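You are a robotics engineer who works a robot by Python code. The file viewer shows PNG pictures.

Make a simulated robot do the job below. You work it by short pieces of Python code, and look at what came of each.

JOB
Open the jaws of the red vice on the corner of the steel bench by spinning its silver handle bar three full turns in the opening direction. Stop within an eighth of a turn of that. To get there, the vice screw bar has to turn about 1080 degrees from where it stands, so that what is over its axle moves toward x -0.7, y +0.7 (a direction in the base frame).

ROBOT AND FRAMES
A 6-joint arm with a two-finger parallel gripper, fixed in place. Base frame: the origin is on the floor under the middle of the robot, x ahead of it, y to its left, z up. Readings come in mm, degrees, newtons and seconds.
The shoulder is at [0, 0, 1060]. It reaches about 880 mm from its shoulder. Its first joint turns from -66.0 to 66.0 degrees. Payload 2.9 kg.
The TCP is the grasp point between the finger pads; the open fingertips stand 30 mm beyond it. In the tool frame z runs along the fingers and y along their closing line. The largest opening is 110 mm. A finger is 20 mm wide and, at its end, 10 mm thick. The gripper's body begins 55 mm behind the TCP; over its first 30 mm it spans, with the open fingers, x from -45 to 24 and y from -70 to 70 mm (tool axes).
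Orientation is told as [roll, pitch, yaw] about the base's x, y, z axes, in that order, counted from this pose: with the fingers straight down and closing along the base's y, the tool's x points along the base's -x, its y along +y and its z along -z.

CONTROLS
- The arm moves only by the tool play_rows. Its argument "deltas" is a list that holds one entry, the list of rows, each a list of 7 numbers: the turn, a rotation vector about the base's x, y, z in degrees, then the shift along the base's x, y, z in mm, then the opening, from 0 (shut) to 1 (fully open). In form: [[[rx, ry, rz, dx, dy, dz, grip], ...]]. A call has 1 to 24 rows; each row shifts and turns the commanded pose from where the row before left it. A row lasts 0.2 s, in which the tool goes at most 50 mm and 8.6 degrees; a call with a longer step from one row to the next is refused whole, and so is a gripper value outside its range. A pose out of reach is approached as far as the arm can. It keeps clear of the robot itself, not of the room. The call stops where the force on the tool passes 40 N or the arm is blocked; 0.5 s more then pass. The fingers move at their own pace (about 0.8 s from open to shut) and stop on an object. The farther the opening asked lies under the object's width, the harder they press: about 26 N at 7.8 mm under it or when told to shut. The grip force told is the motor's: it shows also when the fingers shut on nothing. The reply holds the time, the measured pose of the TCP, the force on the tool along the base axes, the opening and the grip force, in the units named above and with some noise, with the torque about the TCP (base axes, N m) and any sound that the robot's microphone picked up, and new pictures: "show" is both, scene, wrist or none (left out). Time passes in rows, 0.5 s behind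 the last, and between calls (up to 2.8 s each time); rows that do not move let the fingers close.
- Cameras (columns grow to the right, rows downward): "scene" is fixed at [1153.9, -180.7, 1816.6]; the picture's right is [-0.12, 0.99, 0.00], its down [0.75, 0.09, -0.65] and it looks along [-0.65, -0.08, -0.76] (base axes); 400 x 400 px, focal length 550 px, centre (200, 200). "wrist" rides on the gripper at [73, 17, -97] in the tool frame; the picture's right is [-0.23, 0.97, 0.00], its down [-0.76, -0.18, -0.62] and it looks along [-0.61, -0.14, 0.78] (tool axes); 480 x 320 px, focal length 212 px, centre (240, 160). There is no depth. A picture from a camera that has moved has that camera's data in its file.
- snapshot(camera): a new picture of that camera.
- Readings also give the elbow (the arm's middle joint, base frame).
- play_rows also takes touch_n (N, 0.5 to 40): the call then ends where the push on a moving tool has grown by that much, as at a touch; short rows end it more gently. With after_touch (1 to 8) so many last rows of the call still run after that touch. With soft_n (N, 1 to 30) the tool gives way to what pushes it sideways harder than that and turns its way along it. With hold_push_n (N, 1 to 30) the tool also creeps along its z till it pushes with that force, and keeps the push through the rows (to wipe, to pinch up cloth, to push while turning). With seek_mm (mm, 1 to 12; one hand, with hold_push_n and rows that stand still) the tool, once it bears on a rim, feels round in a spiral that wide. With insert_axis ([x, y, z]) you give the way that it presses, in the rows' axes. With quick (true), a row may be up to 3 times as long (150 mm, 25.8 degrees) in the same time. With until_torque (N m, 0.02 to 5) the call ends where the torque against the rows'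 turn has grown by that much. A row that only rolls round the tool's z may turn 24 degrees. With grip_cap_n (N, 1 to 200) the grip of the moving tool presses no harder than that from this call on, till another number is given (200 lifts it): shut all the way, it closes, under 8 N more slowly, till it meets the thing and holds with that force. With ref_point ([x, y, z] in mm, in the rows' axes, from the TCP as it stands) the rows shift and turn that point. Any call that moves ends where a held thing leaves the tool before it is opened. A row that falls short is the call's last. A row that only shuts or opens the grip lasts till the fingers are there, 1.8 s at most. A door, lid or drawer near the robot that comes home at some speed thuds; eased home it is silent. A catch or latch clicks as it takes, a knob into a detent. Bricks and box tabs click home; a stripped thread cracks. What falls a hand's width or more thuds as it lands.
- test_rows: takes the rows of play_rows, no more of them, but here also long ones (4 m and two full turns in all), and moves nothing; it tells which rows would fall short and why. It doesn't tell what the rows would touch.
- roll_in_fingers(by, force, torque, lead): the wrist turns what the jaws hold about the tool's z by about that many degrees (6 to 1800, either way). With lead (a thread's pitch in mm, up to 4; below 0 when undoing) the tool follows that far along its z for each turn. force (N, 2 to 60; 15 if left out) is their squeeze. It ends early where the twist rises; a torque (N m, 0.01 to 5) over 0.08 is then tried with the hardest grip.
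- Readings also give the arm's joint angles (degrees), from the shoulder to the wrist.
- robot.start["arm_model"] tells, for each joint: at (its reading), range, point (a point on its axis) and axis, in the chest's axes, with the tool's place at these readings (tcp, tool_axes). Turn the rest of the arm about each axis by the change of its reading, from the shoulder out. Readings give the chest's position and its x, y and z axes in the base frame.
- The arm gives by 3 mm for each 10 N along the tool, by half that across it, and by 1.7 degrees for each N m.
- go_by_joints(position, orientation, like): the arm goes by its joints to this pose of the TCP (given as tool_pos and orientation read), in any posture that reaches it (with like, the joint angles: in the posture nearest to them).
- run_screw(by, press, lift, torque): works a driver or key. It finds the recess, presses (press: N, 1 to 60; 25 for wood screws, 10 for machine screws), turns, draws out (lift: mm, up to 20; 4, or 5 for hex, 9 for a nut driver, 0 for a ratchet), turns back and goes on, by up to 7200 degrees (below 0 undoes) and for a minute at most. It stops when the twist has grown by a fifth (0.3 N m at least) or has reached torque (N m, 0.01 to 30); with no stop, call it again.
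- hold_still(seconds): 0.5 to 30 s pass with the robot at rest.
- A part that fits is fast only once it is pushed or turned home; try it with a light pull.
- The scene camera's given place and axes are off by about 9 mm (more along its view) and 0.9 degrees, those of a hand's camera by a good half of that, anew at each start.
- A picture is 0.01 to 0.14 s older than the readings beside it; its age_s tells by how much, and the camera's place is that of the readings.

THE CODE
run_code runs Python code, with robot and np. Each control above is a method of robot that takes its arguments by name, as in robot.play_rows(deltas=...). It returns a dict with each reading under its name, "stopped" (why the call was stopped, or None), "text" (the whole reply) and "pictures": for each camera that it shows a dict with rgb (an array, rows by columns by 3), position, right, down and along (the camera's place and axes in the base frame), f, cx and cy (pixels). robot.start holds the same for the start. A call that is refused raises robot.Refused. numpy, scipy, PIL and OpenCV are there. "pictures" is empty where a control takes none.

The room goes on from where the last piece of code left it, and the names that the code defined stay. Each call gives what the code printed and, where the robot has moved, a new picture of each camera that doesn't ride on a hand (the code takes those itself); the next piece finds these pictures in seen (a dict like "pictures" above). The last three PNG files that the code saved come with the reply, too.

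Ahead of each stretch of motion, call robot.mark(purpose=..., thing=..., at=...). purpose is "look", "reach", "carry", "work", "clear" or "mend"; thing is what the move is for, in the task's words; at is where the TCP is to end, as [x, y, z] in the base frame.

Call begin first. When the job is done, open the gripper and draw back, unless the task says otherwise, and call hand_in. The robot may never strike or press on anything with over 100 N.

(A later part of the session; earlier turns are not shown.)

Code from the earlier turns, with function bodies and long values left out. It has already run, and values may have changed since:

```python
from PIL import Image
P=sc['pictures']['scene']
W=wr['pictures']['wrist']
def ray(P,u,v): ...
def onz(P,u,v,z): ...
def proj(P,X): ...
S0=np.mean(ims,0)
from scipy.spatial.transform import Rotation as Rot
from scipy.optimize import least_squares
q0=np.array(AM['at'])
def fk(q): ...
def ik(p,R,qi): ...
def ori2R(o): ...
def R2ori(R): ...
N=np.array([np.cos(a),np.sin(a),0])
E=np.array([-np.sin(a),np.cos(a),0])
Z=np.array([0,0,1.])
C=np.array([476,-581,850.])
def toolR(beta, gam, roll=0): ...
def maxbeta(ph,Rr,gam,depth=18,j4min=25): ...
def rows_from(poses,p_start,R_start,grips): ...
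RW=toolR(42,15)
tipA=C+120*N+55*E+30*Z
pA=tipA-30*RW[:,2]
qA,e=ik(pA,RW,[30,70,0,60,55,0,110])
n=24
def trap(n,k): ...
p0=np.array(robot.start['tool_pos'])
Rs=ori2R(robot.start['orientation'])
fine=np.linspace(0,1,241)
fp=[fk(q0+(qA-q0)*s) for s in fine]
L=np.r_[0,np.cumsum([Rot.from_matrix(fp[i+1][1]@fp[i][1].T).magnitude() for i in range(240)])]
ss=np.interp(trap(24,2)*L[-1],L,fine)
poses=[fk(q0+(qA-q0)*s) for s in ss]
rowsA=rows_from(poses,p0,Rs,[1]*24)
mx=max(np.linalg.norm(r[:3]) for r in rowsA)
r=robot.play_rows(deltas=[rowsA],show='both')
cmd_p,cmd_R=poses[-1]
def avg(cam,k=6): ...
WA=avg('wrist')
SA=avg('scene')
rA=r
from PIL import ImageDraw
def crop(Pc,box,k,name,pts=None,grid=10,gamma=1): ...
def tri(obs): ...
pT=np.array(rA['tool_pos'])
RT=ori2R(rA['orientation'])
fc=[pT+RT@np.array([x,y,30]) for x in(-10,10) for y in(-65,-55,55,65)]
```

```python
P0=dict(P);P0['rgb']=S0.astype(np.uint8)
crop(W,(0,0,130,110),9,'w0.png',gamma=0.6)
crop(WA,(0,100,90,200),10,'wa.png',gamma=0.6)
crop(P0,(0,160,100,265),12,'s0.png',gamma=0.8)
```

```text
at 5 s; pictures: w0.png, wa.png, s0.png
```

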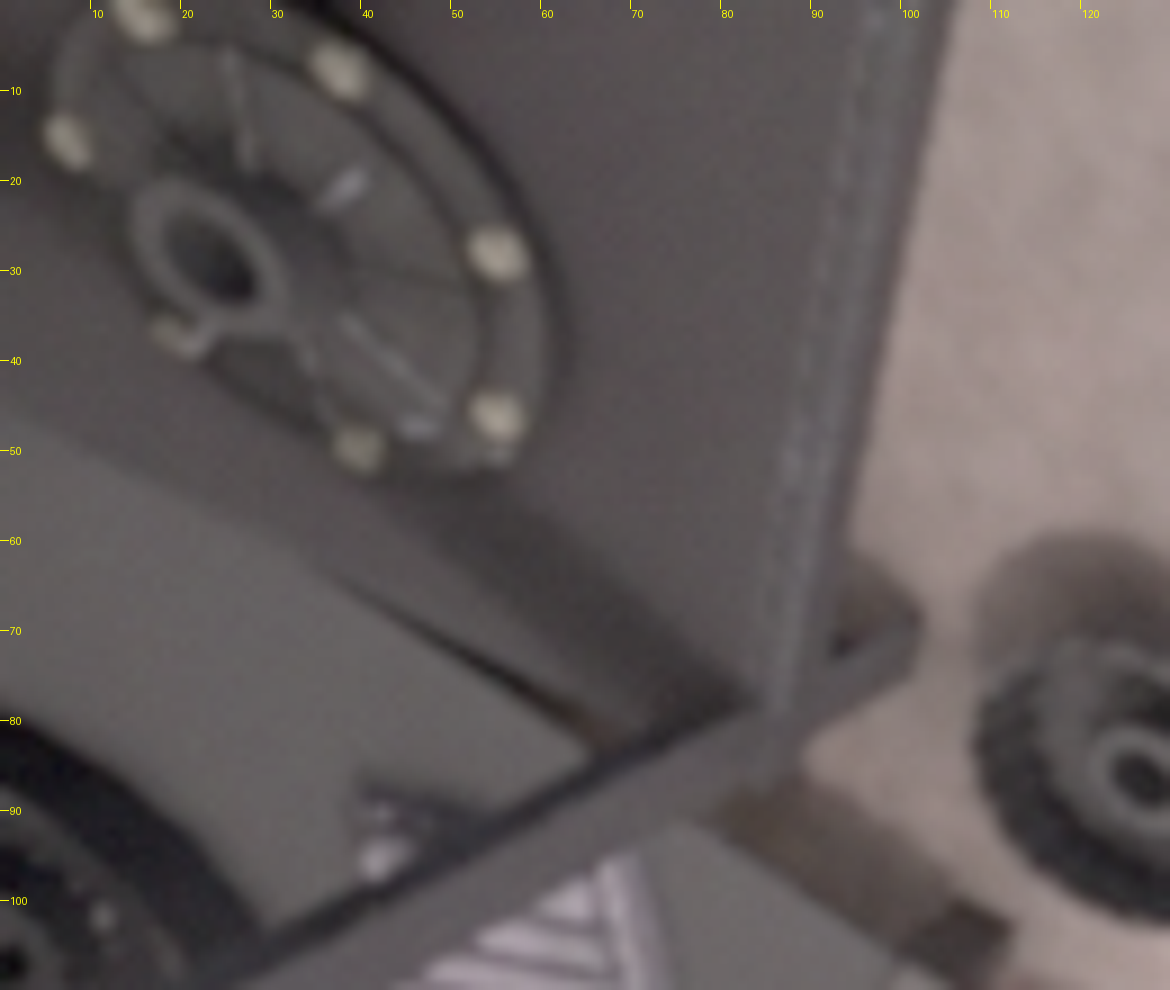

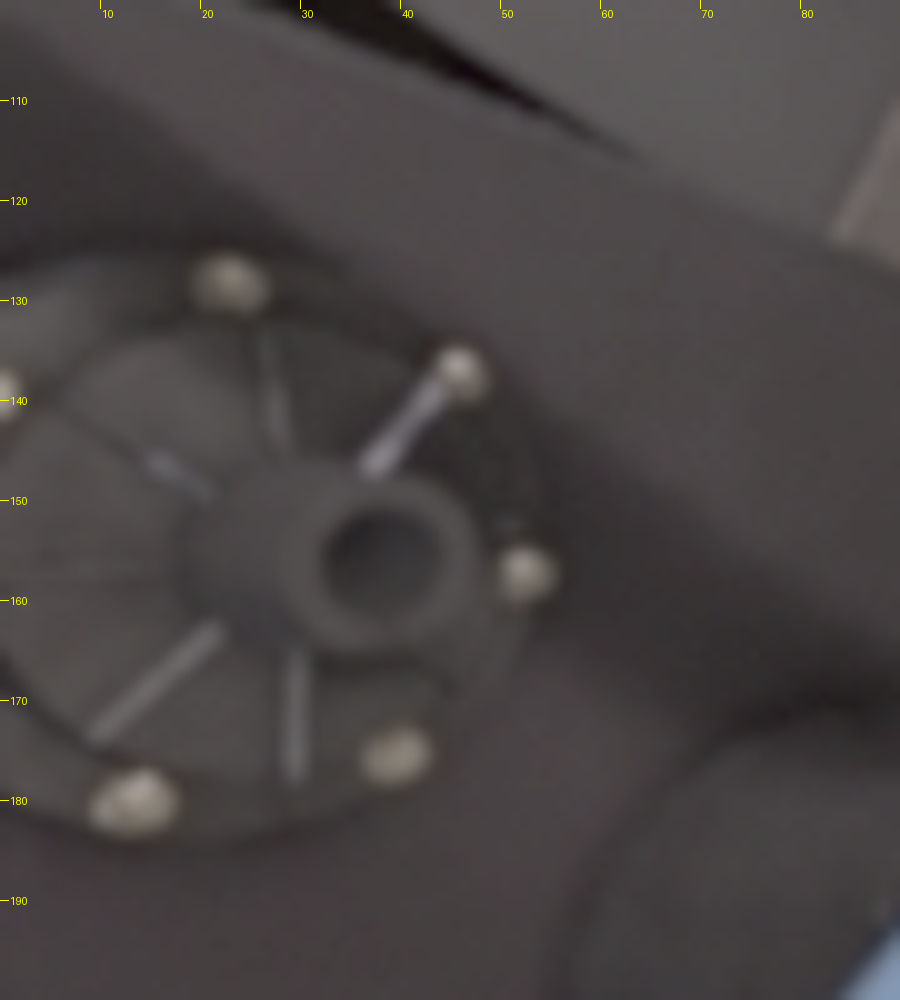

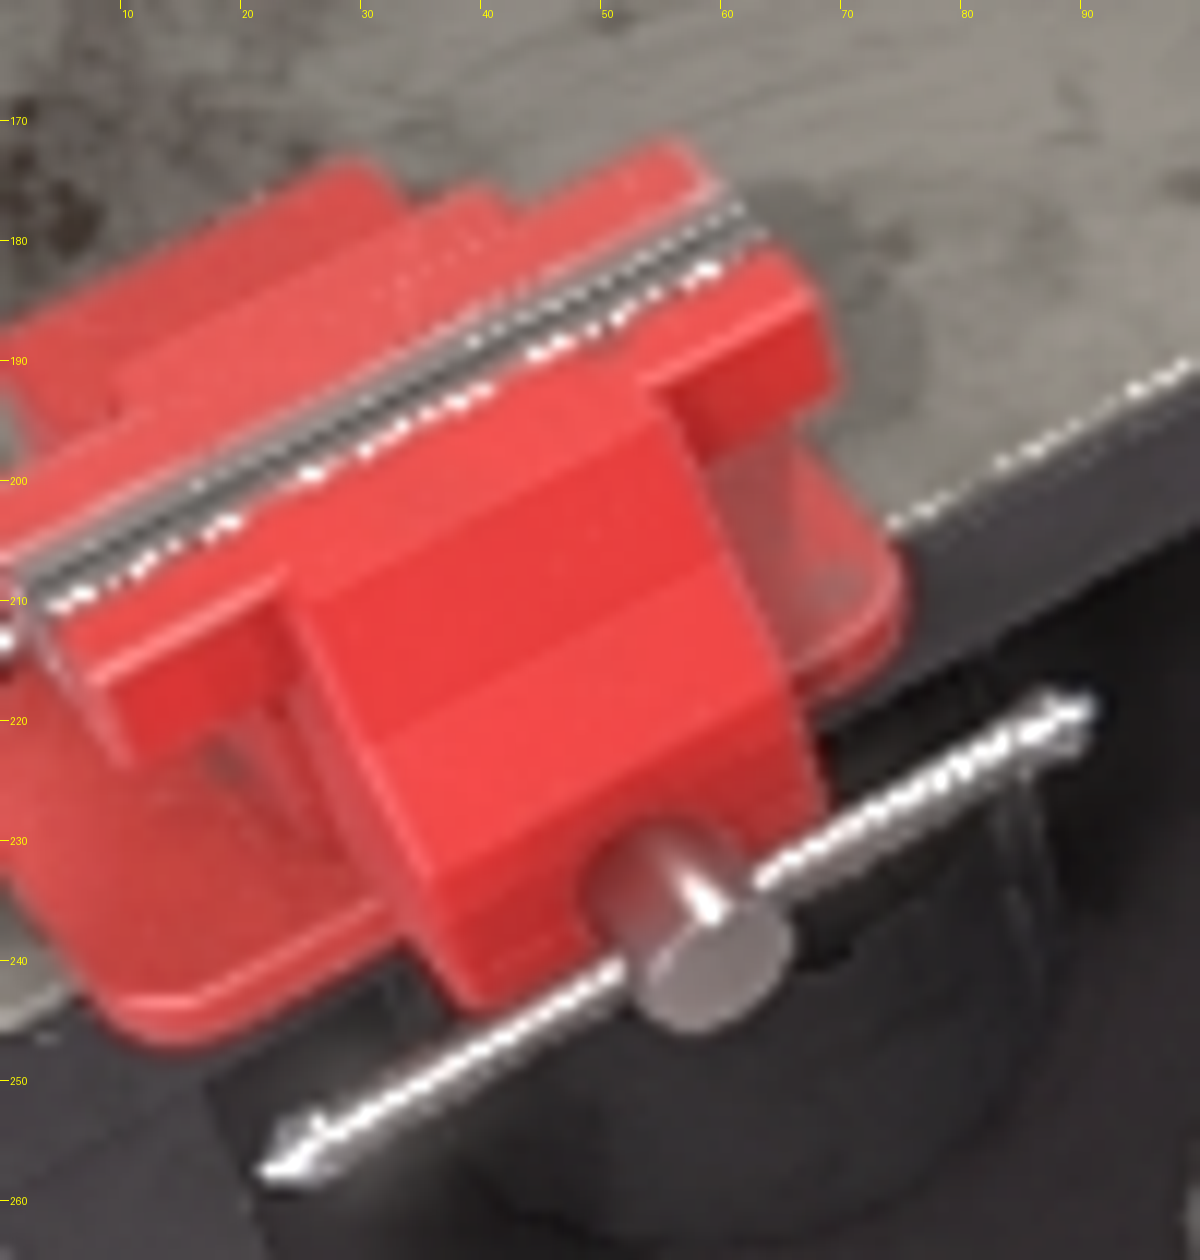

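```python
bS=[(x/6,220+y/6) for x,y in[(430,370),(519,426),(514,528),(416,603),(297,589),(254,497),(315,402)]]
for b in bS:
    X=onz(P0,b[0]+10,b[1]-1,230);print(b,X,proj(W,X),proj(WA,X))
```

```text
(71.66666666666667, 281.6666666666667) [ 207. -703.  230.] [24.2 15. ] [ 48.8 173.3]
(86.5, 291.0) [ 236.4 -644.2  230. ] [45.5 20.4] [ 23.1 178.4]
(85.66666666666667, 308.0) [ 299.4 -631.1  230. ] [62.2 39.6] [  1.9 162.6]
(69.33333333333333, 320.5) [ 350.2 -671.9  230. ] [62.9 57.2] [  5.6 136.8]
(49.5, 318.1666666666667) [ 350.  -737.5  230. ] [48.2 61.3] [ 31.1 125.3]
(42.333333333333336, 302.8333333333333) [ 298.4 -777.1  230. ] [28.5 49.4] [ 54.1 134.9]
(52.5, 287.0) [ 235.5 -761.3  230. ] [17.3 29.1] [ 60.5 154.9]
at 5 s; pictures: none, as the robot has not moved
```

```python
bW0=[(16,1.7),(37.8,8),(55.2,28.2),(55.2,46.2),(39.8,50),(19,37.3),(7.7,15.7)]
bWA=[(39.7,175.7),(13.5,180.3),None,(-0.5,139.5),(23,128.3),(46,137.3),(52.6,157.3)]
def adj(Pc,x):
    # x: 3 shift, 3 rot (deg) in the camera's own axes
    M=np.c_[Pc['right'],Pc['down'],Pc['along']]
    M2=M@Rot.from_rotvec(np.radians(x[3:6])).as_matrix()
    o=dict(Pc);o['position']=Pc['position']+M@x[:3];o['right'],o['down'],o['along']=M2.T
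    return o
names=['cx','cy','cz','psi','L','hub','nf','wb','zt','zb','ns','zs','nj','wj','zj1','zj0','tip','bx','by','bz','br','ba','k1']
init=[476,-578,856,46,80,12,-22,37,25,-20,-55,55,-70,70,90,60,30,280,-700,230,72,180,0]
def model(x):
    m=dict(zip(names,x[12:]));return m
pose0=(p0,Rs);poseA=(pT,RT)
def res(x,verbose=False,usek=False):
    m=model(x);Sc=adj(P0,x[:6]);w0=adj(W,x[6:12]);wa=adj(WA,x[6:12])
    a=np.radians(m['psi']);n=np.array([np.cos(a),np.sin(a),0]);e=np.array([-np.sin(a),np.cos(a),0]);c=np.array([m['cx'],m['cy'],m['cz']])
    V=lambda nn,ee,zz:c+nn*n+ee*e+zz*Z
    T=lambda po,xx,yy:po[0]+po[1]@np.array([xx,yy,m['tip']])
    O=[]
    O+=[(Sc,T(pose0,-10,-60),(299.7,194.8),.6),(Sc,T(pose0,-10,60),(359.7,199.8),.6)]
    O+=[(Sc,T(poseA,-10,-55),(105.8,259.2),.6),(Sc,T(poseA,10,-55),(105.6,269),.6),(Sc,T(poseA,-10,65),(85.8,233.8),.6),(Sc,T(poseA,10,65),(84.8,242.5),.6),(Sc,T(poseA,10,55),(86.3,245.7),.6)]
    O+=[(wa,T(poseA,10,-55),(151.5,132.5),1),(wa,T(poseA,-10,-55),(164.5,155),1),(wa,T(poseA,10,55),(321.3,98),1),(wa,T(poseA,-10,55),(321,126),1)]
    O+=[(Sc,V(0,-m['L'],0),(24.8,256),.6),(Sc,V(0,m['L'],0),(88,220.2),.6),(Sc,V(m['hub'],0,0),(59.4,240.3),.5)]
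    O+=[(wa,V(0,-m['L'],0),(247.3,61.8),.7),(wa,V(0,m['L'],0),(233,188.3),1),(wa,V(m['hub'],0,0),(239.3,119),.5)]
    O+=[(Sc,V(m['nf'],-m['wb'],m['zt']),(35.8,233.3),.7),(Sc,V(m['nf'],m['wb'],m['zt']),(66,217),.7),(wa,V(m['nf'],-m['wb'],m['zt']),(265.3,101),1),(wa,V(m['nf'],m['wb'],m['zt']),(259.5,157),1)]
    O+=[(Sc,V(m['nf'],-m['wb'],m['zb']),(39.3,245),1),(Sc,V(m['nf'],m['wb'],m['zb']),(69.3,228),1),(wa,V(m['nf'],m['wb'],m['zb']),(227,156),1.5)]
    O+=[(Sc,V(m['ns'],-m['wb'],m['zs']),(30.6,222.5),.7),(Sc,V(m['ns'],m['wb'],m['zs']),(61.2,206.7),.7),(wa,V(m['ns'],-m['wb'],m['zs']),(285,106.5),1),(wa,V(m['ns'],m['wb'],m['zs']),(280.5,161),1)]
    O+=[(Sc,V(m['nj'],-m['wj'],m['zj1']),(7.7,216.9),.7),(Sc,V(m['nj'],m['wj'],m['zj1']),(68.3,184),.7),(wa,V(m['nj'],-m['wj'],m['zj1']),(307.5,89),1),(wa,V(m['nj'],m['wj'],m['zj1']),(300.5,192),1)]
    O+=[(Sc,V(m['nj'],-m['wj'],m['zj0']),(10.5,224.3),.7),(Sc,V(m['nj'],m['wj'],m['zj0']),(70,193),.7),(wa,V(m['nj'],-m['wj'],m['zj0']),(287.5,88.5),1),(wa,V(m['nj'],m['wj'],m['zj0']),(279.5,191),1)]
    for i in range(7):
        an=np.radians(m['ba']-i*360/7);X=np.array([m['bx']+m['br']*np.cos(an),m['by']+m['br']*np.sin(an),m['bz']])
        O.append((Sc,X,bS[i],.5));O.append((w0,X,bW0[i],.7))
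        if bWA[i]:O.append((wa,X,bWA[i],.7))
    out=[]
    for Pc,X,uv,sg in O:
        pr=proj(Pc,X)
        if Pc is not Sc:
            d=(pr-[240,160])/Pc['f'];pr=np.array([240,160])+Pc['f']*d*(1+m['k1']*d@d)
        out+=list((pr-uv)/sg)
        if verbose:print('S' if Pc is Sc else 'W',uv,pr-uv)
    out+=list(x[:3]/7)+list(x[3:6]/.7)+list(x[6:9]/4)+list(x[9:12]/.45)+[(m['tip']-30)/1.0,m['k1']/(0.1 if usek else 1e-5)]
    return np.array(out)
for usek in(True,False):
    x0=np.r_[np.zeros(12),init]
    f=least_squares(res,x0,kwargs={'usek':usek})
    sd=np.sqrt(np.diag(np.linalg.inv(f.jac.T@f.jac)))
    print(usek,'cost',2*f.cost,len(f.fun),np.round(f.x[:12],2).tolist())
    print({k:(round(float(v),3 if k=='k1' else 1),round(float(s_),1)) for k,v,s_ in zip(names,f.x[12:],sd[12:])})
_=res(f.x,True)
```

```text
True cost 38.189954305703424 126 [3.13, 0.03, 0.07, 0.02, 0.96, 0.78, -0.61, 0.78, 6.1, 0.16, 0.93, -0.33]
{'cx': (477.7, 0.9), 'cy': (-553.0, 1.4), 'cz': (865.3, 0.7), 'psi': (44.6, 0.4), 'L': (76.7, 0.7), 'hub': (9.1, 1.4), 'nf': (-18.8, 1.6), 'wb': (36.0, 0.5), 'zt': (24.5, 1.0), 'zb': (-15.3, 1.7), 'ns': (-30.4, 1.7), 'zs': (49.5, 1.0), 'nj': (-49.9, 1.4), 'wj': (70.8, 0.5), 'zj1': (78.2, 1.0), 'zj0': (51.7, 1.0), 'tip': (29.5, 0.9), 'bx': (255.9, 2.6), 'by': (-720.4, 5.4), 'bz': (190.6, 8.2), 'br': (76.3, 0.8), 'ba': (178.3, 0.4), 'k1': (-0.001, 0.0)}
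False cost 38.25515907945402 126 [3.33, -0.12, 0.09, 0.01, 0.95, 0.78, -0.49, 0.83, 6.06, 0.18, 0.89, -0.33]
{'cx': (477.7, 0.9), 'cy': (-553.0, 1.4), 'cz': (865.2, 0.6), 'psi': (44.6, 0.4), 'L': (76.7, 0.7), 'hub': (9.1, 1.4), 'nf': (-18.8, 1.6), 'wb': (36.0, 0.5), 'zt': (24.5, 1.0), 'zb': (-15.3, 1.7), 'ns': (-30.4, 1.7), 'zs': (49.4, 1.0), 'nj': (-49.9, 1.4), 'wj': (70.8, 0.5), 'zj1': (78.2, 1.0), 'zj0': (51.7, 1.0), 'tip': (29.5, 0.9), 'bx': (256.0, 2.6), 'by': (-720.5, 5.4), 'bz': (190.4, 8.2), 'br': (76.2, 0.8), 'ba': (178.3, 0.4), 'k1': (-0.0, 0.0)}
S (299.7, 194.8) [0.4 0.2]
S (359.7, 199.8) [-0.1 -0.1]
S (105.8, 259.2) [0.3 0.1]
S (105.6, 269) [-0.5 -1.2]
S (85.8, 233.8) [-0.   0.5]
S (84.8, 242.5) [-0.3  0.8]
S (86.3, 245.7) [ 0.1 -0.2]
W (151.5, 132.5) [ 0.2 -0.2]
W (164.5, 155) [0.1 0.6]
W (321.3, 98) [-0.1 -0.4]
W (321, 126) [-0.3  0.4]
S (24.8, 256) [ 0.2 -0.2]
S (88, 220.2) [0.3 0. ]
S (59.4, 240.3) [ 0.2 -0.1]
W (247.3, 61.8) [0.2 0.1]
W (233, 188.3) [-0.3  0.3]
W (239.3, 119) [-0.  0.]
S (35.8, 233.3) [-0.1  0.2]
S (66, 217) [-0.2 -0. ]
W (265.3, 101) [-0.1 -0. ]
W (259.5, 157) [0.1 0.4]
S (39.3, 245) [ 0.5 -0.4]
S (69.3, 228) [-0.3  0.3]
W (227, 156) [ 0.1 -1.3]
S (30.6, 222.5) [-0.2  0.3]
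S (61.2, 206.7) [-0.3 -0.4]
W (285, 106.5) [-0.1 -0.7]
W (280.5, 161) [-0.1 -0.1]
S (7.7, 216.9) [-0.5 -0.4]
S (68.3, 184) [-0.   0.6]
W (307.5, 89) [-0.2  0.1]
W (300.5, 192) [0.1 0.4]
S (10.5, 224.3) [0.1 0.2]
S (70, 193) [ 0.4 -0.3]
W (287.5, 88.5) [0.2 0. ]
W (279.5, 191) [-0.  -0.8]
S (71.66666666666667, 281.6666666666667) [0.2 0.2]
W (16, 1.7) [-0.1 -0. ]
W (39.7, 175.7) [ 0.4 -0.2]
S (86.5, 291.0) [-0.1  0. ]
W (37.8, 8) [-0.1 -0.1]
W (13.5, 180.3) [ 0.8 -0.1]
S (85.66666666666667, 308.0) [-0.1  0.1]
W (55.2, 28.2) [-0.3  0.2]
S (69.33333333333333, 320.5) [-0.2 -0. ]
W (55.2, 46.2) [-0.1  0.2]
W (-0.5, 139.5) [-1.7 -0.3]
S (49.5, 318.1666666666667) [ 0.1 -0.1]
W (39.8, 50) [-0.  -0.1]
W (23, 128.3) [0.6 0.1]
S (42.333333333333336, 302.8333333333333) [0.1 0. ]
W (19, 37.3) [ 0.4 -0.2]
W (46, 137.3) [0.5 0.6]
S (52.5, 287.0) [ 0.1 -0. ]
W (7.7, 15.7) [ 0.3 -0.1]
W (52.6, 157.3) [0.1 0.2]
at 5 s; pictures: none, as the robot has not moved
```

```python
XF=f.x.copy()
C=np.array([477.7,-553.0,865.2]);a=np.radians(44.8);N=np.array([np.cos(a),np.sin(a),0]);E=np.array([-np.sin(a),np.cos(a),0])
def tcp_at(ph,R,Rr=56,ntip=-4,adv=0):
    # the finger's centre line crosses the bar plane on the circle; its tip centre is at ntip
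    X=C+adv*N+Rr*(np.cos(np.radians(ph))*Z+np.sin(np.radians(ph))*E)
    z=R[:,2];tip=X+z*(ntip/(z@N))
    return tip-30*z
def boxpts(lo,hi,st=2.5):
    g=[np.linspace(l,h,max(2,int((h-l)/st)+1)) for l,h in zip(lo,hi)]
    X=np.stack(np.meshgrid(*g,indexing='ij'),-1).reshape(-1,3)
    m=np.zeros(len(X),bool)
    for i in range(3): m|=(X[:,i]==lo[i])|(X[:,i]==hi[i])
    return X[m]
FING=np.vstack([boxpts((-10,-10,8),(10,10,30),1),boxpts((-10,-15,-45),(10,15,8),1.5)])
BODY=np.vstack([boxpts((-24,-58,-115),(24,58,-55)),boxpts((-45,-20,-100),(-24,20,-55)),boxpts((-13,-18,-55),(13,18,-45))])
def tov(p,R,pts,adv=0): return ((p+pts@R.T)-C-adv*N)@np.c_[N,E,Z]
def dbox(V,lo,hi): return np.linalg.norm(np.maximum(np.maximum(np.array(lo)-V,V-np.array(hi)),0),axis=1).min()
def clear(p,R):
    F=tov(p,R,FING);B=tov(p,R,BODY)
    hub=lambda V:np.hypot(np.maximum(np.hypot(V[:,1],V[:,2])-13.5,0),np.maximum(V[:,0]-10,0)).min()
    disc=np.hypot(np.maximum(np.hypot(B[:,1],B[:,2])-78,0),B[:,0]).min()-6.5
    vb=min(dbox(F,(-60,-36,-16),(-19,36,25)),dbox(F,(-60,-36,25),(-26,36,50)))
    return hub(F),hub(B),disc,vb
def barang(p,R,ph):
    # smallest bar angle ahead of the finger that is free of it
    F=tov(p,R,FING);F=F[np.abs(F[:,0])<5]
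    for th in np.arange(ph+35,ph-10,-.25):
        d=np.array([0,np.sin(np.radians(th)),np.cos(np.radians(th))]);s=np.clip(F@d,0,77)
        dd=np.linalg.norm(F-np.outer(s,d),axis=1)
        if dd.min()<4.7: return th,s[dd.argmin()]
    return None,None
for beta in (44,46,48):
    R=toolR(beta,15);print('beta',beta);q=qA
    for ph in range(60,420,30):
        p=tcp_at(ph,R);q,e=ik(p,R,q)
        th,s_=barang(p,R,ph)
        print('  ',ph,q,round(e,1),np.array(clear(p,R)),th-ph,round(s_))
```

```text
beta 44
   60 [ 27.9  70.8   0.   76.3  65.1 -16.4 130.2] 0.0 [29.7 94.2 45.7 16.7] 17.0 73
   90 [ 27.6  74.    0.   76.1  66.1 -17.4 133.2] 0.0 [29.7 94.2 45.7 20. ] 18.75 50
   120 [ 27.9  78.6   0.   70.8  65.7 -17.3 132.5] 0.0 [27.6 84.3 38.4 14.7] 18.5 57
   150 [ 28.6  83.7   0.   61.2  64.1 -16.  128. ] 0.0 [30.7 70.7 31.2 23.4] 15.0 48
   180 [ 29.5  88.7   0.   48.5  61.6 -13.1 120.6] 0.0 [25.6 52.2 16.4 30.6] 19.0 51
   210 [ 30.3  93.5   0.   33.8  59.3  -8.7 111.5] 0.0 [13.9 32.6 16.2 23.4] 18.25 57
   240 [ 30.9  98.3   0.   17.5  57.8  -2.9 101.5] 0.0 [11.  23.7 16.2 14.2] 19.5 35
   270 [31.  95.6  0.  17.9 57.6 -1.7 99.5] 0.0 [11.  23.7 16.2 15.9] 27.5 46
   300 [ 30.8  86.1   0.   34.5  58.1  -5.4 105.5] 0.0 [13.9 32.6 16.2 10.6] 26.25 58
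   330 [ 30.3  78.2   0.   49.4  59.3  -8.8 111.7] 0.0 [25.6 52.2 16.4 14.8] 24.25 39
   360 [ 29.5  72.7   0.   62.   61.1 -11.9 118.3] 0.0 [30.7 70.7 31.2 14.8] 27.75 51
   390 [ 28.6  70.1   0.   71.4  63.2 -14.5 124.8] 0.0 [27.6 84.3 38.4 14.8] 24.0 63
beta 46
   60 [ 27.4  71.9   0.   73.8  66.6 -14.1 129.5] 0.0 [29.8 93.4 46.5 17. ] 15.25 46
   90 [ 27.1  75.    0.   73.6  67.5 -15.1 132.4] 0.0 [29.8 93.4 46.5 20.3] 18.75 50
   120 [ 27.4  79.8   0.   68.1  67.2 -15.  131.6] 0.0 [27.6 83.7 39.8 15.1] 18.5 57
   150 [ 28.1  85.1   0.   58.   65.6 -13.6 126.8] 0.0 [30.7 70.6 32.8 23.4] 15.25 44
   180 [ 29.   90.7   0.   44.1  63.3 -10.6 118.8] 0.0 [25.6 52.7 19.5 30.6] 19.0 51
   210 [ 29.8  97.2   0.   25.4  61.1  -5.4 107.7] 0.0 [14.4 34.2 19.4 23.4] 18.25 58
   240 [ 30.6 101.5   0.   10.3  58.9  -0.5  98.1] 4.7 [12.3 25.3 19.4 14.1] 15.25 40
   270 [30.8 98.9  0.  10.5 58.8  0.7 96. ] 4.6 [12.3 25.3 19.4 15.9] 23.0 45
   300 [ 30.2 100.3   0.    2.   61.1   4.5  89.9] 2.7 [14.4 34.2 19.4 10.5] 24.0 54
   330 [29.1 98.8  0.   2.  65.7  5.6 88.4] 17.6 [25.6 52.7 19.5 15.1] 22.5 44
   360 [27.7 98.5  0.   2.  71.1  6.2 87.8] 35.2 [30.7 70.6 32.8 15.1] 24.0 54
   390 [26.3 99.7  0.   2.  75.8  6.1 88.6] 50.8 [27.6 83.7 39.8 15.1] 20.75 63
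beta 48
   60 [ 27.   73.1   0.   71.   68.2 -12.  128.5] 0.0 [29.8 92.5 47.3 17.3] 15.25 46
   90 [ 26.7  76.2   0.   70.8  68.9 -12.8 131.4] 0.0 [29.8 92.5 47.3 20.5] 19.0 49
   120 [ 26.9  81.    0.   65.1  68.6 -12.7 130.4] 0.0 [27.6 83.1 41.1 15.5] 18.75 57
   150 [ 27.7  86.6   0.   54.3  67.1 -11.3 125.3] 0.0 [30.7 70.4 34.4 23.4] 15.5 44
   180 [ 28.6  92.9   0.   38.7  65.   -8.1 116.4] 0.0 [25.6 53.2 22.6 30.5] 19.25 51
   210 [ 29.5 103.7   0.   10.3  62.6  -0.8 100.3] 1.8 [15.  35.8 22.6 23.4] 18.5 58
   240 [ 30.4 101.4   0.   10.4  59.9  -0.2  98.2] 10.3 [13.5 27.  22.6 14. ] 15.25 41
   270 [30.5 98.8  0.  10.5 59.8  0.8 96.1] 10.3 [13.5 27.  22.6 15.8] 22.5 46
   300 [30.  96.5  0.  10.8 62.2  2.1 94.3] 1.7 [15.  35.8 22.6 10.4] 23.25 55
   330 [28.9 98.8  0.   2.  66.6  5.5 88.4] 11.9 [25.6 53.2 22.6 15.3] 21.75 44
   360 [27.5 98.5  0.   2.  71.9  6.  87.8] 29.3 [30.7 70.4 34.4 15.3] 23.5 53
   390 [26.2 99.7  0.   2.  76.7  5.9 88.6] 44.9 [27.6 83.1 41.1 15.3] 20.5 62
at 5 s; pictures: none, as the robot has not moved
```

```python
print(R2ori(cmd_R), cmd_p)
RW=toolR(41.5,15);print(R2ori(RW))
for adv in(0,15,25):
    q=qA;print('adv',adv)
    for ph in (210,240,255,270,300):
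        p=tcp_at(ph,RW,55,-3,adv);q,e=ik(p,RW,qA)
        p_=tcp_at(ph,RW,55,-3,0);th,s_=barang(p_,RW,ph)
        print('  ',ph,q,round(e,1),np.array(clear(p_,RW)),th-ph,round(s_))
for ph in(50,55,60,65,70,75,80): print(ph,barang(tcp_at(ph,RW,55,-3),RW,ph),tcp_at(ph,RW,55,-3))
print(tov(cmd_p,cmd_R,np.array([[0,0,30.]])))
```

```text
[  78.7  -10.  -175. ] [ 518.2 -427.1  885.8]
[  78.7   -9.9 -175.7]
adv 0
   210 [ 30.8  90.    0.   42.   57.2 -12.3 114.9] 0.0 [12.4 32.  13.1 22.8] 17.5 54
   240 [ 31.4  91.6   0.   33.   55.6  -8.5 108.4] 0.0 [ 8.8 24.  13.1 13.7] 20.25 33
   255 [ 31.5  90.9   0.   31.6  55.3  -7.4 106.7] 0.0 [10.  22.6 13.1 14.9] 26.25 38
   270 [ 31.6  88.9   0.   33.2  55.2  -7.3 106.3] 0.0 [ 8.8 24.  13.1 15.3] 29.0 44
   300 [ 31.4  82.6   0.   42.6  55.7  -8.9 108.9] 0.0 [12.4 32.  13.1 10.4] 27.5 57
adv 15
   210 [ 29.4  90.9   0.   39.7  58.2 -10.9 114.3] 0.0 [12.4 32.  13.1 22.8] 17.5 54
   240 [ 30.   92.9   0.   29.7  56.7  -6.9 107.3] 0.0 [ 8.8 24.  13.1 13.7] 20.25 33
   255 [ 30.1  92.4   0.   28.1  56.3  -5.7 105.4] 0.0 [10.  22.6 13.1 14.9] 26.25 38
   270 [ 30.2  90.3   0.   30.   56.3  -5.6 105.2] 0.0 [ 8.8 24.  13.1 15.3] 29.0 44
   300 [ 30.   83.5   0.   40.4  56.8  -7.5 108.3] 0.0 [12.4 32.  13.1 10.4] 27.5 57
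adv 25
   210 [ 28.4  91.6   0.   38.   58.8  -9.8 113.7] 0.0 [12.4 32.  13.1 22.8] 17.5 54
   240 [ 29.   94.1   0.   27.   57.3  -5.6 106.2] 0.0 [ 8.8 24.  13.1 13.7] 20.25 33
   255 [ 29.2  93.6   0.   25.1  57.   -4.4 104.2] 0.0 [10.  22.6 13.1 14.9] 26.25 38
   270 [ 29.3  91.4   0.   27.3  57.   -4.4 104.2] 0.0 [ 8.8 24.  13.1 15.3] 29.0 44
   300 [ 29.   84.2   0.   38.7  57.5  -6.6 107.8] 0.0 [12.4 32.  13.1 10.4] 27.5 57
50 (np.float64(70.0), np.float64(70.01308976531953)) [ 447.  -498.1  905.5]
55 (np.float64(73.75), np.float64(71.46158602327408)) [ 444.9 -496.1  901.7]
60 (np.float64(77.25), np.float64(72.8121398597589)) [ 443.1 -494.2  897.6]
65 (np.float64(81.0), np.float64(47.247419631635616)) [ 441.6 -492.7  893.4]
70 (np.float64(86.5), np.float64(48.15936580873403)) [ 440.3 -491.4  888.9]
75 (np.float64(92.0), np.float64(48.47576071221515)) [ 439.3 -490.3  884.4]
80 (np.float64(97.25), np.float64(49.494493250158754)) [ 438.5 -489.6  879.7]
[[97.9 38.8 14.8]]
at 5 s; pictures: none, as the robot has not moved
```

```python
from scipy.spatial.transform import Slerp
RR_=55;NT=-3
pB=tcp_at(48,RW,RR_,NT)
ctrl=pB+45*N+6*Z
ss=trap(12,3);sl=Slerp([0,1],Rot.from_matrix([cmd_R,RW]))
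poses=[((1-s)**2*cmd_p+2*s*(1-s)*ctrl+s*s*pB,sl(min(s,1)).as_matrix()) for s in ss]
print([tov(p,R,np.array([[0,0,30.]]))[0] for p,R in poses])
rows=rows_from(poses,cmd_p,cmd_R,[0]*12)
robot.mark(purpose='reach',thing='silver handle bar of the red vice',at=[float(x) for x in pB])
r=robot.play_rows(deltas=[rows]);print(r['text']);cmd_p,cmd_R=poses[-1];print(cmd_p,R2ori(cmd_R))
WB=avg('wrist');SB=avg('scene');rB=r
def overlay(Wp,Sp,th=90,adv=0,r=None):
    wa=adj(Wp,XF[6:12]);sc=adj(Sp,XF[:6]);c=C+adv*N
    d=np.sin(np.radians(th))*E+np.cos(np.radians(th))*Z
    pts=[c+76.7*d,c-76.7*d,c+9.1*N]+[c+9.1*N+13*(np.cos(t)*E+np.sin(t)*Z) for t in np.arange(0,6.28,.785)]
    pts+=[c-18.8*N+s*36*E+24.5*Z for s in(-1,1)]+[c-49.9*N+s*70.8*E+z*Z for s in(-1,1) for z in(51.7,78.2)]
    if r is not None:
        pts+=[np.array(r['tool_pos'])+ori2R(r['orientation'])@np.array([x,y,29.5]) for x in(-10,10) for y in(-10,10)]
    crop(Wp,(0,0,480,320),3,'w.png',[proj(wa,X) for X in pts],grid=20)
    crop(Sp,(0,160,150,290),8,'s.png',[proj(sc,X) for X in pts])
overlay(WB,SB,90,0,r)
```

```text
[array([94.8, 38.8, 16.3]), array([88.7, 38.6, 19.1]), array([79.6, 38.4, 22.9]), array([67.7, 38.2, 27.3]), array([56.1, 38. , 30.9]), array([44.8, 37.8, 33.7]), array([33.7, 37.7, 35.6]), array([22.9, 37.6, 36.7]), array([12.3, 37.6, 37. ]), array([ 4.6, 37.6, 36.7]), array([-0.5, 37.6, 36.2]), array([-3. , 37.6, 35.9])]
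t: 7.9
tool_pos: [449.3, -498.1, 907.9]
orientation: [78.9, -9.9, -175.6]
contact_force: [0.8, 0.1, 1.1]
moment: [0.0, 0.0, -0.01]
finger_gap: 0.0
gripper_force: 20.7
joint angles: [28.6, 69.0, 0.0, 77.7, 62.6, -18.6, 129.1]
elbow: [307.2, -168.8, 1163.1]
joints allow a turn about the tool's z of: [40.0, -300.0]
chest position: [-0.2, -0.0, 1059.0]
chest axes: [[1.0, 0.0, 0.0], [0.0, 1.0, 0.0], [0.0, 0.0, 1.0]]
[ 447.9 -499.   906.9] [  78.7   -9.9 -175.7]
at 8 s; pictures: scene, w.png, s.png
```

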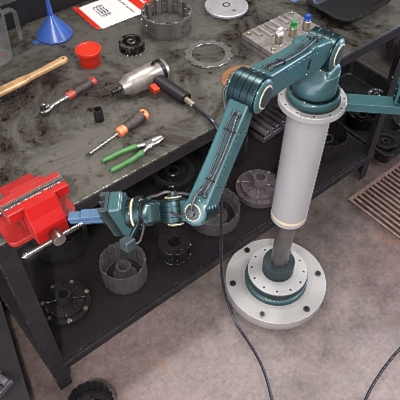

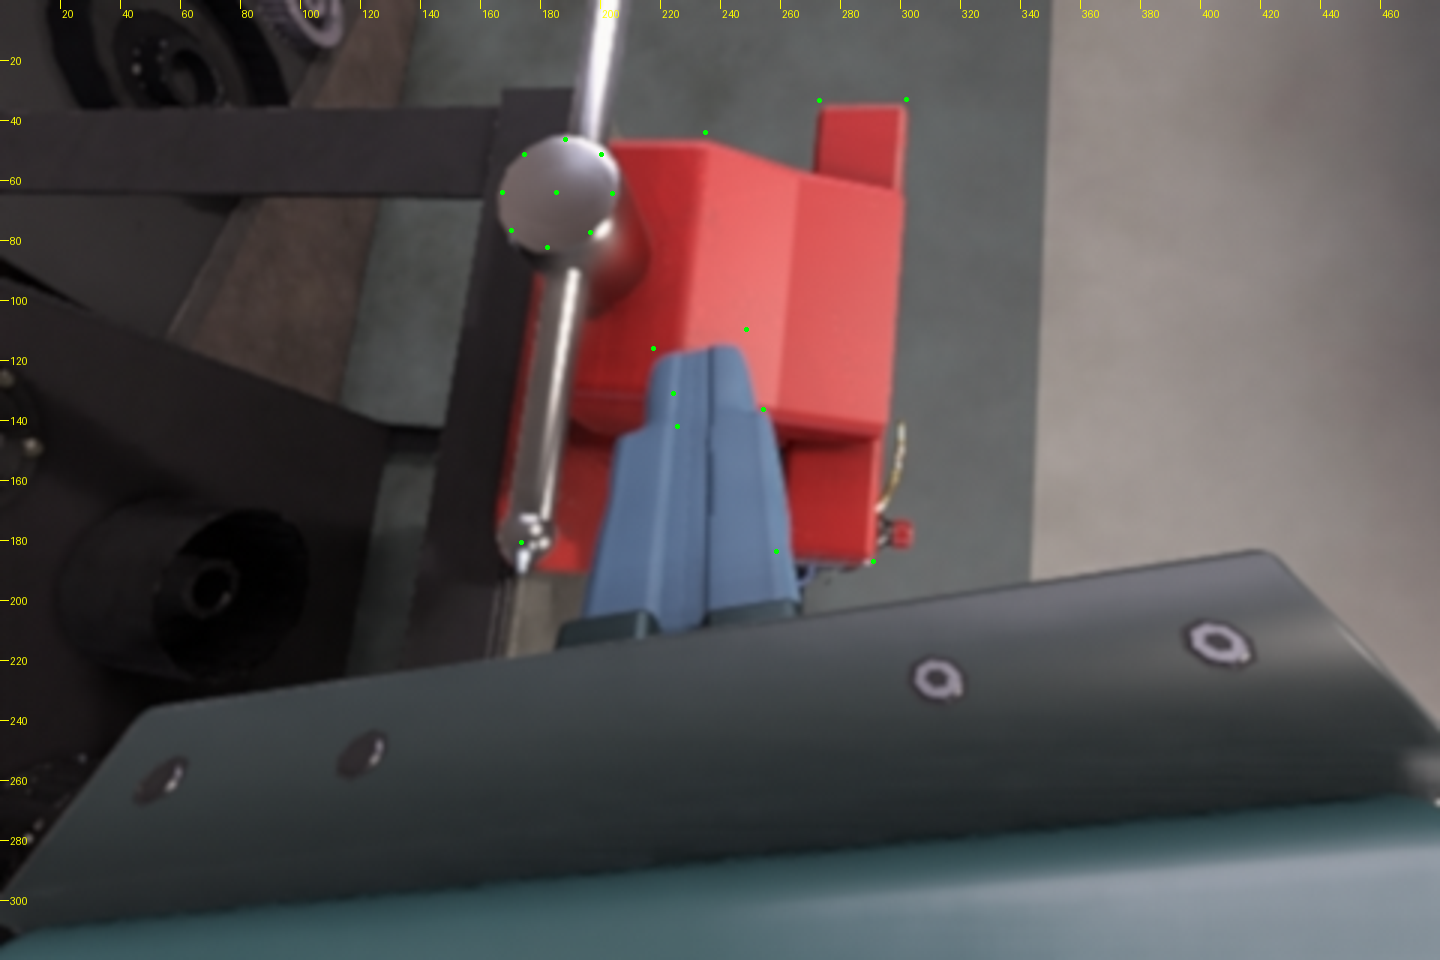

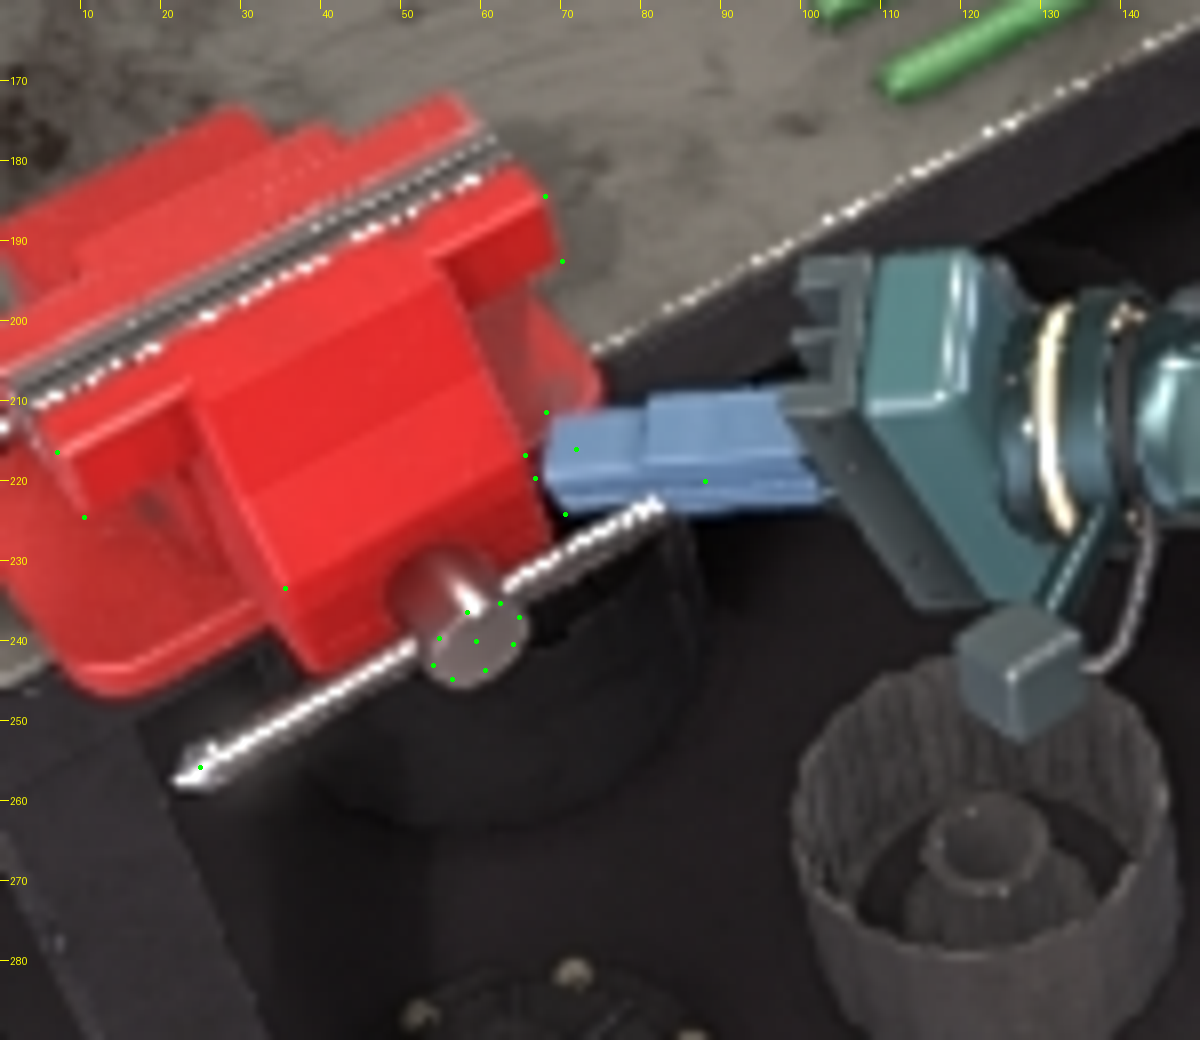

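```python
ph_now=48.
def arc(ph1,n,k0=0,k1=0,advf=lambda ph:0,**kw):
    global cmd_p,cmd_R,ph_now
    v=np.ones(n)
    for i in range(k0): v[i]=(i+1)/(k0+1)
    for i in range(k1): v[-1-i]=(i+1)/(k1+1)
    phs=ph_now+(ph1-ph_now)*np.cumsum(v)/v.sum()
    poses=[(tcp_at(p_,RW,RR_,NT,advf(p_)),RW) for p_ in phs]
    rows=rows_from(poses,cmd_p,cmd_R,[0]*n)
    robot.mark(purpose='work',thing='silver handle bar of the red vice',at=[float(x) for x in poses[-1][0]])
    r=robot.play_rows(deltas=[rows],**kw);print(r['text'])
    if not r['stopped']: cmd_p,cmd_R=poses[-1];ph_now=ph1
    print('cmd',cmd_p,'err NEZ',(np.array(r['tool_pos'])-cmd_p)@np.c_[N,E,Z],'F NEZ',np.array(r['contact_force'])@np.c_[N,E,Z])
    return r
r=arc(120,15,touch_n=22)
W1=avg('wrist');S1=avg('scene');r1=r
overlay(W1,S1,138,0,r)
```

```text
t: 11.4
tool_pos: [444.2, -492.7, 844.8]
orientation: [78.8, -9.7, -175.5]
contact_force: [1.0, 0.7, 3.2]
moment: [-0.05, -0.04, 0.05]
finger_gap: 0.0
gripper_force: 20.6
joint angles: [28.3, 77.1, 0.0, 74.3, 64.1, -20.6, 133.7]
elbow: [317.4, -170.9, 1113.6]
joints allow a turn about the tool's z of: [30.0, -300.0]
chest position: [-0.2, 0.1, 1059.0]
chest axes: [[1.0, 0.0, 0.0], [0.0, 1.0, -0.0001], [0.0, 0.0001, 1.0]]
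cmd [ 443.1 -494.2  842.6] err NEZ [1.8 0.3 2.2] F NEZ [ 1.2 -0.2  3.2]
at 11 s; pictures: scene, w.png, s.png
```

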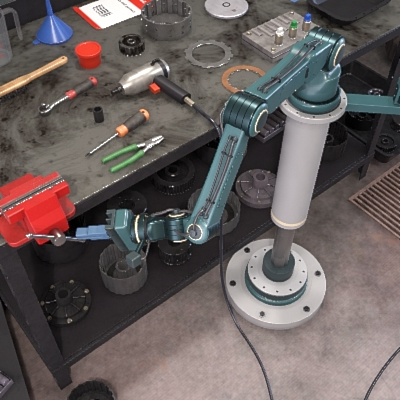

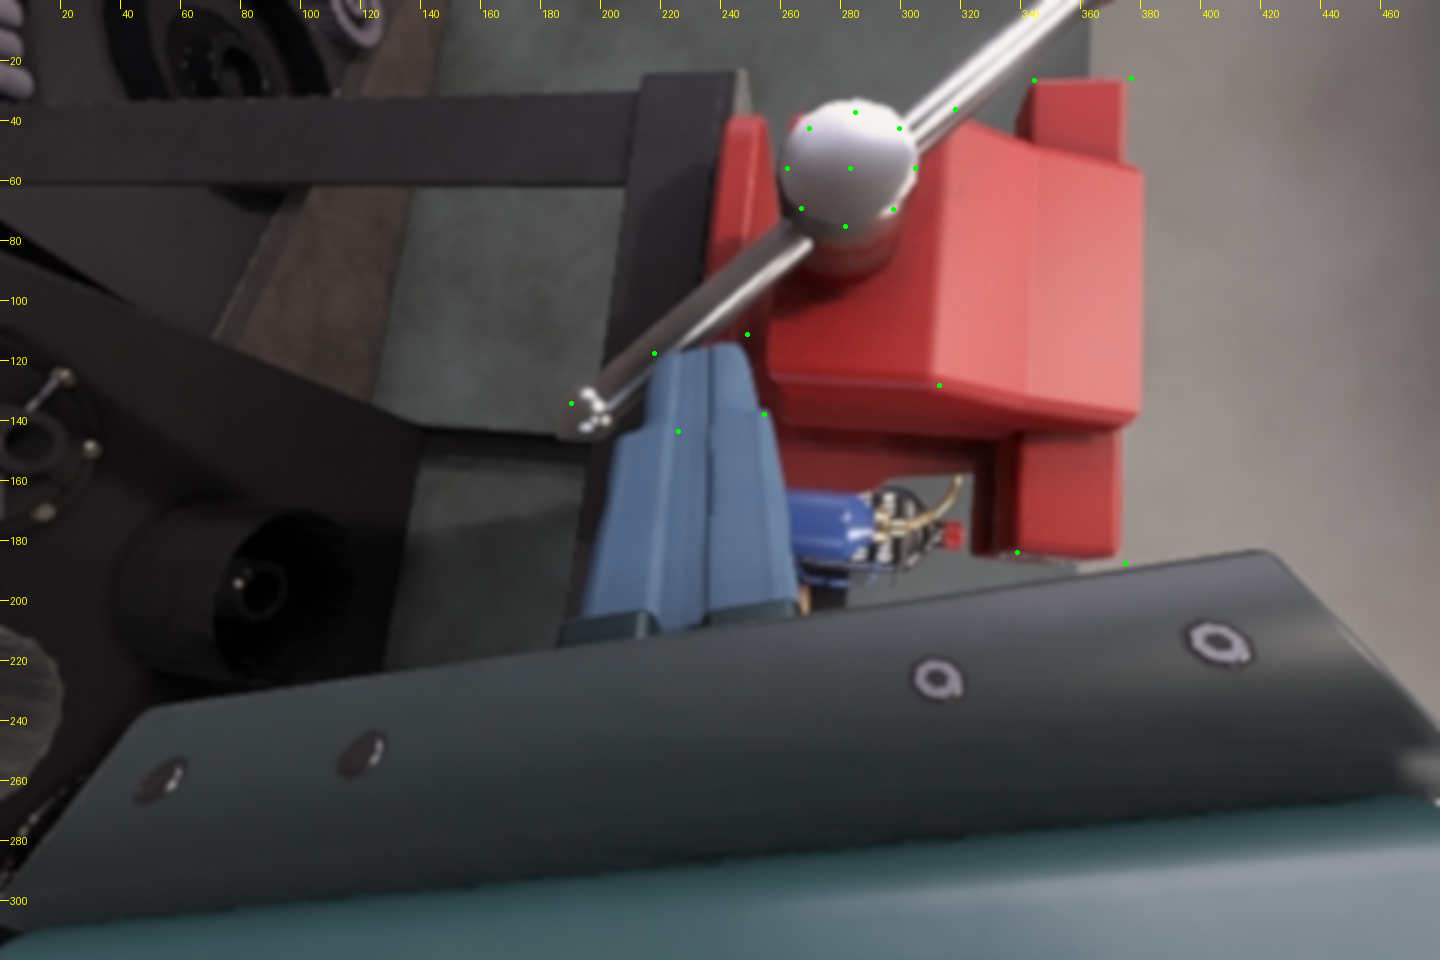

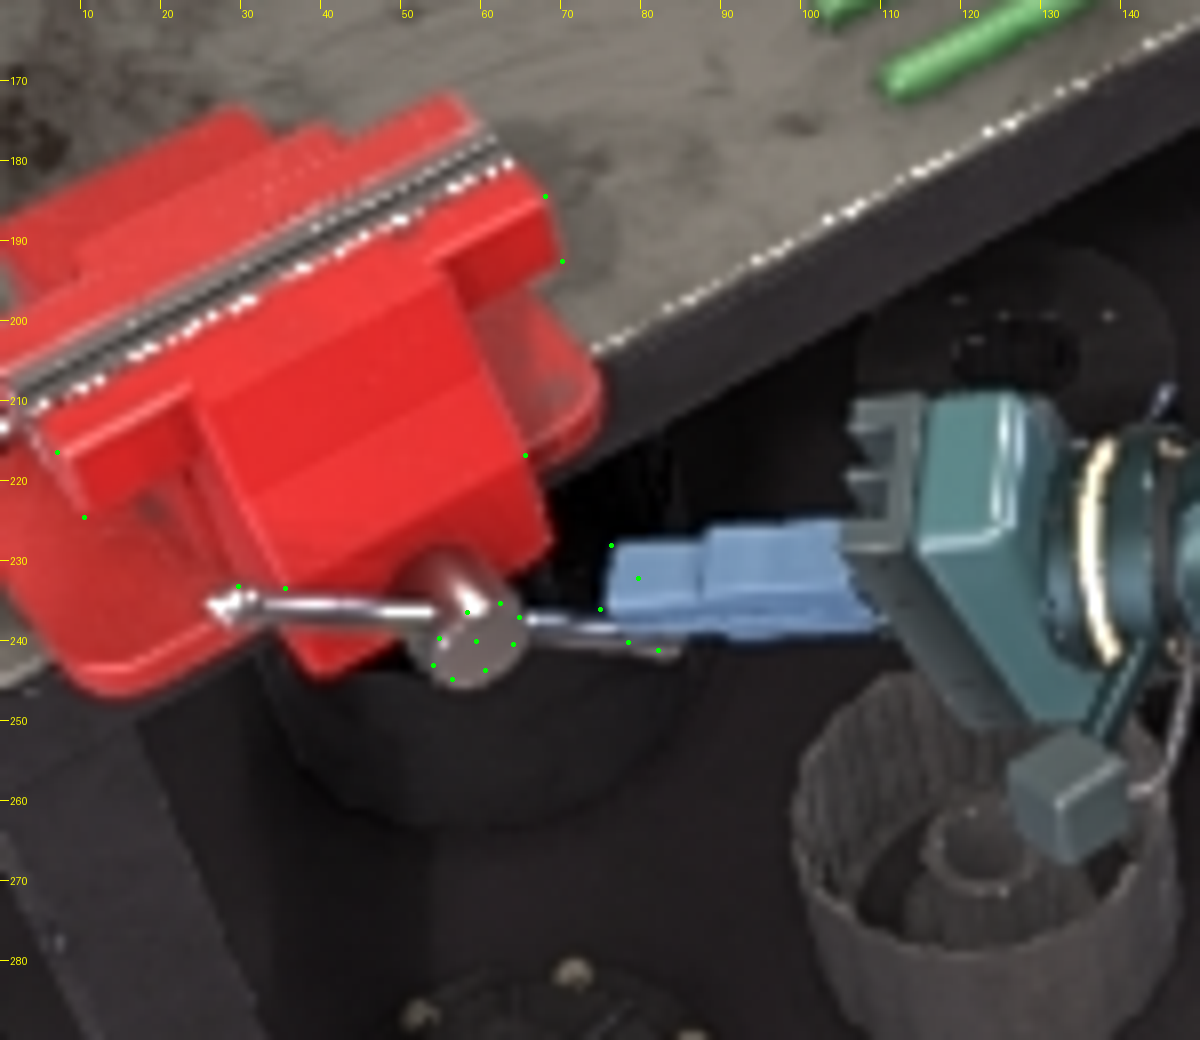

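```python
import cv2
from scipy.ndimage import map_coordinates,gaussian_filter
SC=adj(P0,XF[:6])
def redness(im):
    im=im.astype(float);return gaussian_filter(im[...,0]-0.5*(im[...,1]+im[...,2]),0.7)
def jaw_adv(Sp,lo=-3,hi=30):
    # sample points round the edges of the moving jaw's top/front, shift them along the axle
    A=redness(P0['rgb']);B=redness(Sp['rgb'])
    pts=np.array([C+nn*N+ee*E+78.2*Z for nn in np.arange(-72,-44,1.) for ee in np.arange(-30,66,2.)])
    def samp(I,X):
        uv=np.array([proj(SC,x) for x in X]);return map_coordinates(I,[uv[:,1]-.5,uv[:,0]-.5],order=1)
    a0=samp(A,pts);ds=np.arange(lo,hi,.2)
    sc=[np.corrcoef(a0,samp(B,pts+d*N))[0,1] for d in ds]
    return ds[int(np.argmax(sc))],max(sc)
print(jaw_adv(SA),jaw_adv(SB),jaw_adv(S1))
```

```text
(np.float64(2.6645352591003757e-15), np.float64(0.9999554829230454)) (np.float64(2.6645352591003757e-15), np.float64(0.9999352495875528)) (np.float64(0.6000000000000032), np.float64(0.99288375596475))
at 11 s; pictures: none, as the robot has not moved
```

```python
NT=-3.5;pitch=4.5
advf=lambda ph:pitch*(ph-73)/360-1.0
phs=np.linspace(130,360,24)
t=robot.test_rows(deltas=[rows_from([(tcp_at(p_,RW,RR_,NT,advf(p_)),RW) for p_ in phs],cmd_p,cmd_R,[0]*24)])['text'];print(t)
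assert 'every row' in t
r=arc(360,24,1,1,advf)
W2=avg('wrist');S2=avg('scene');r2=r
ad=jaw_adv(S2);print(ad)
overlay(W2,S2,26,ad[0],r)
```

```text
every row is in reach
t: 16.6
tool_pos: [480.1, -527.0, 924.8]
orientation: [78.7, -9.8, -175.3]
contact_force: [2.5, -0.8, -1.5]
moment: [-0.03, -0.02, 0.04]
finger_gap: 0.0
gripper_force: 20.7
joint angles: [29.8, 71.2, 0.0, 65.6, 58.7, -14.5, 119.5]
elbow: [310.8, -176.8, 1149.8]
joints allow a turn about the tool's z of: [50.0, -290.0]
chest position: [-0.1, -0.0, 1059.0]
chest axes: [[1.0, 0.0, -0.0001], [0.0, 1.0, 0.0], [0.0001, 0.0, 1.0]]
cmd [ 478.6 -526.9  925. ] err NEZ [ 1.1 -1.1 -0.2] F NEZ [ 1.2 -2.3 -1.5]
(np.float64(5.000000000000007), np.float64(0.9937984246438737))
at 17 s; pictures: scene, w.png, s.png
```

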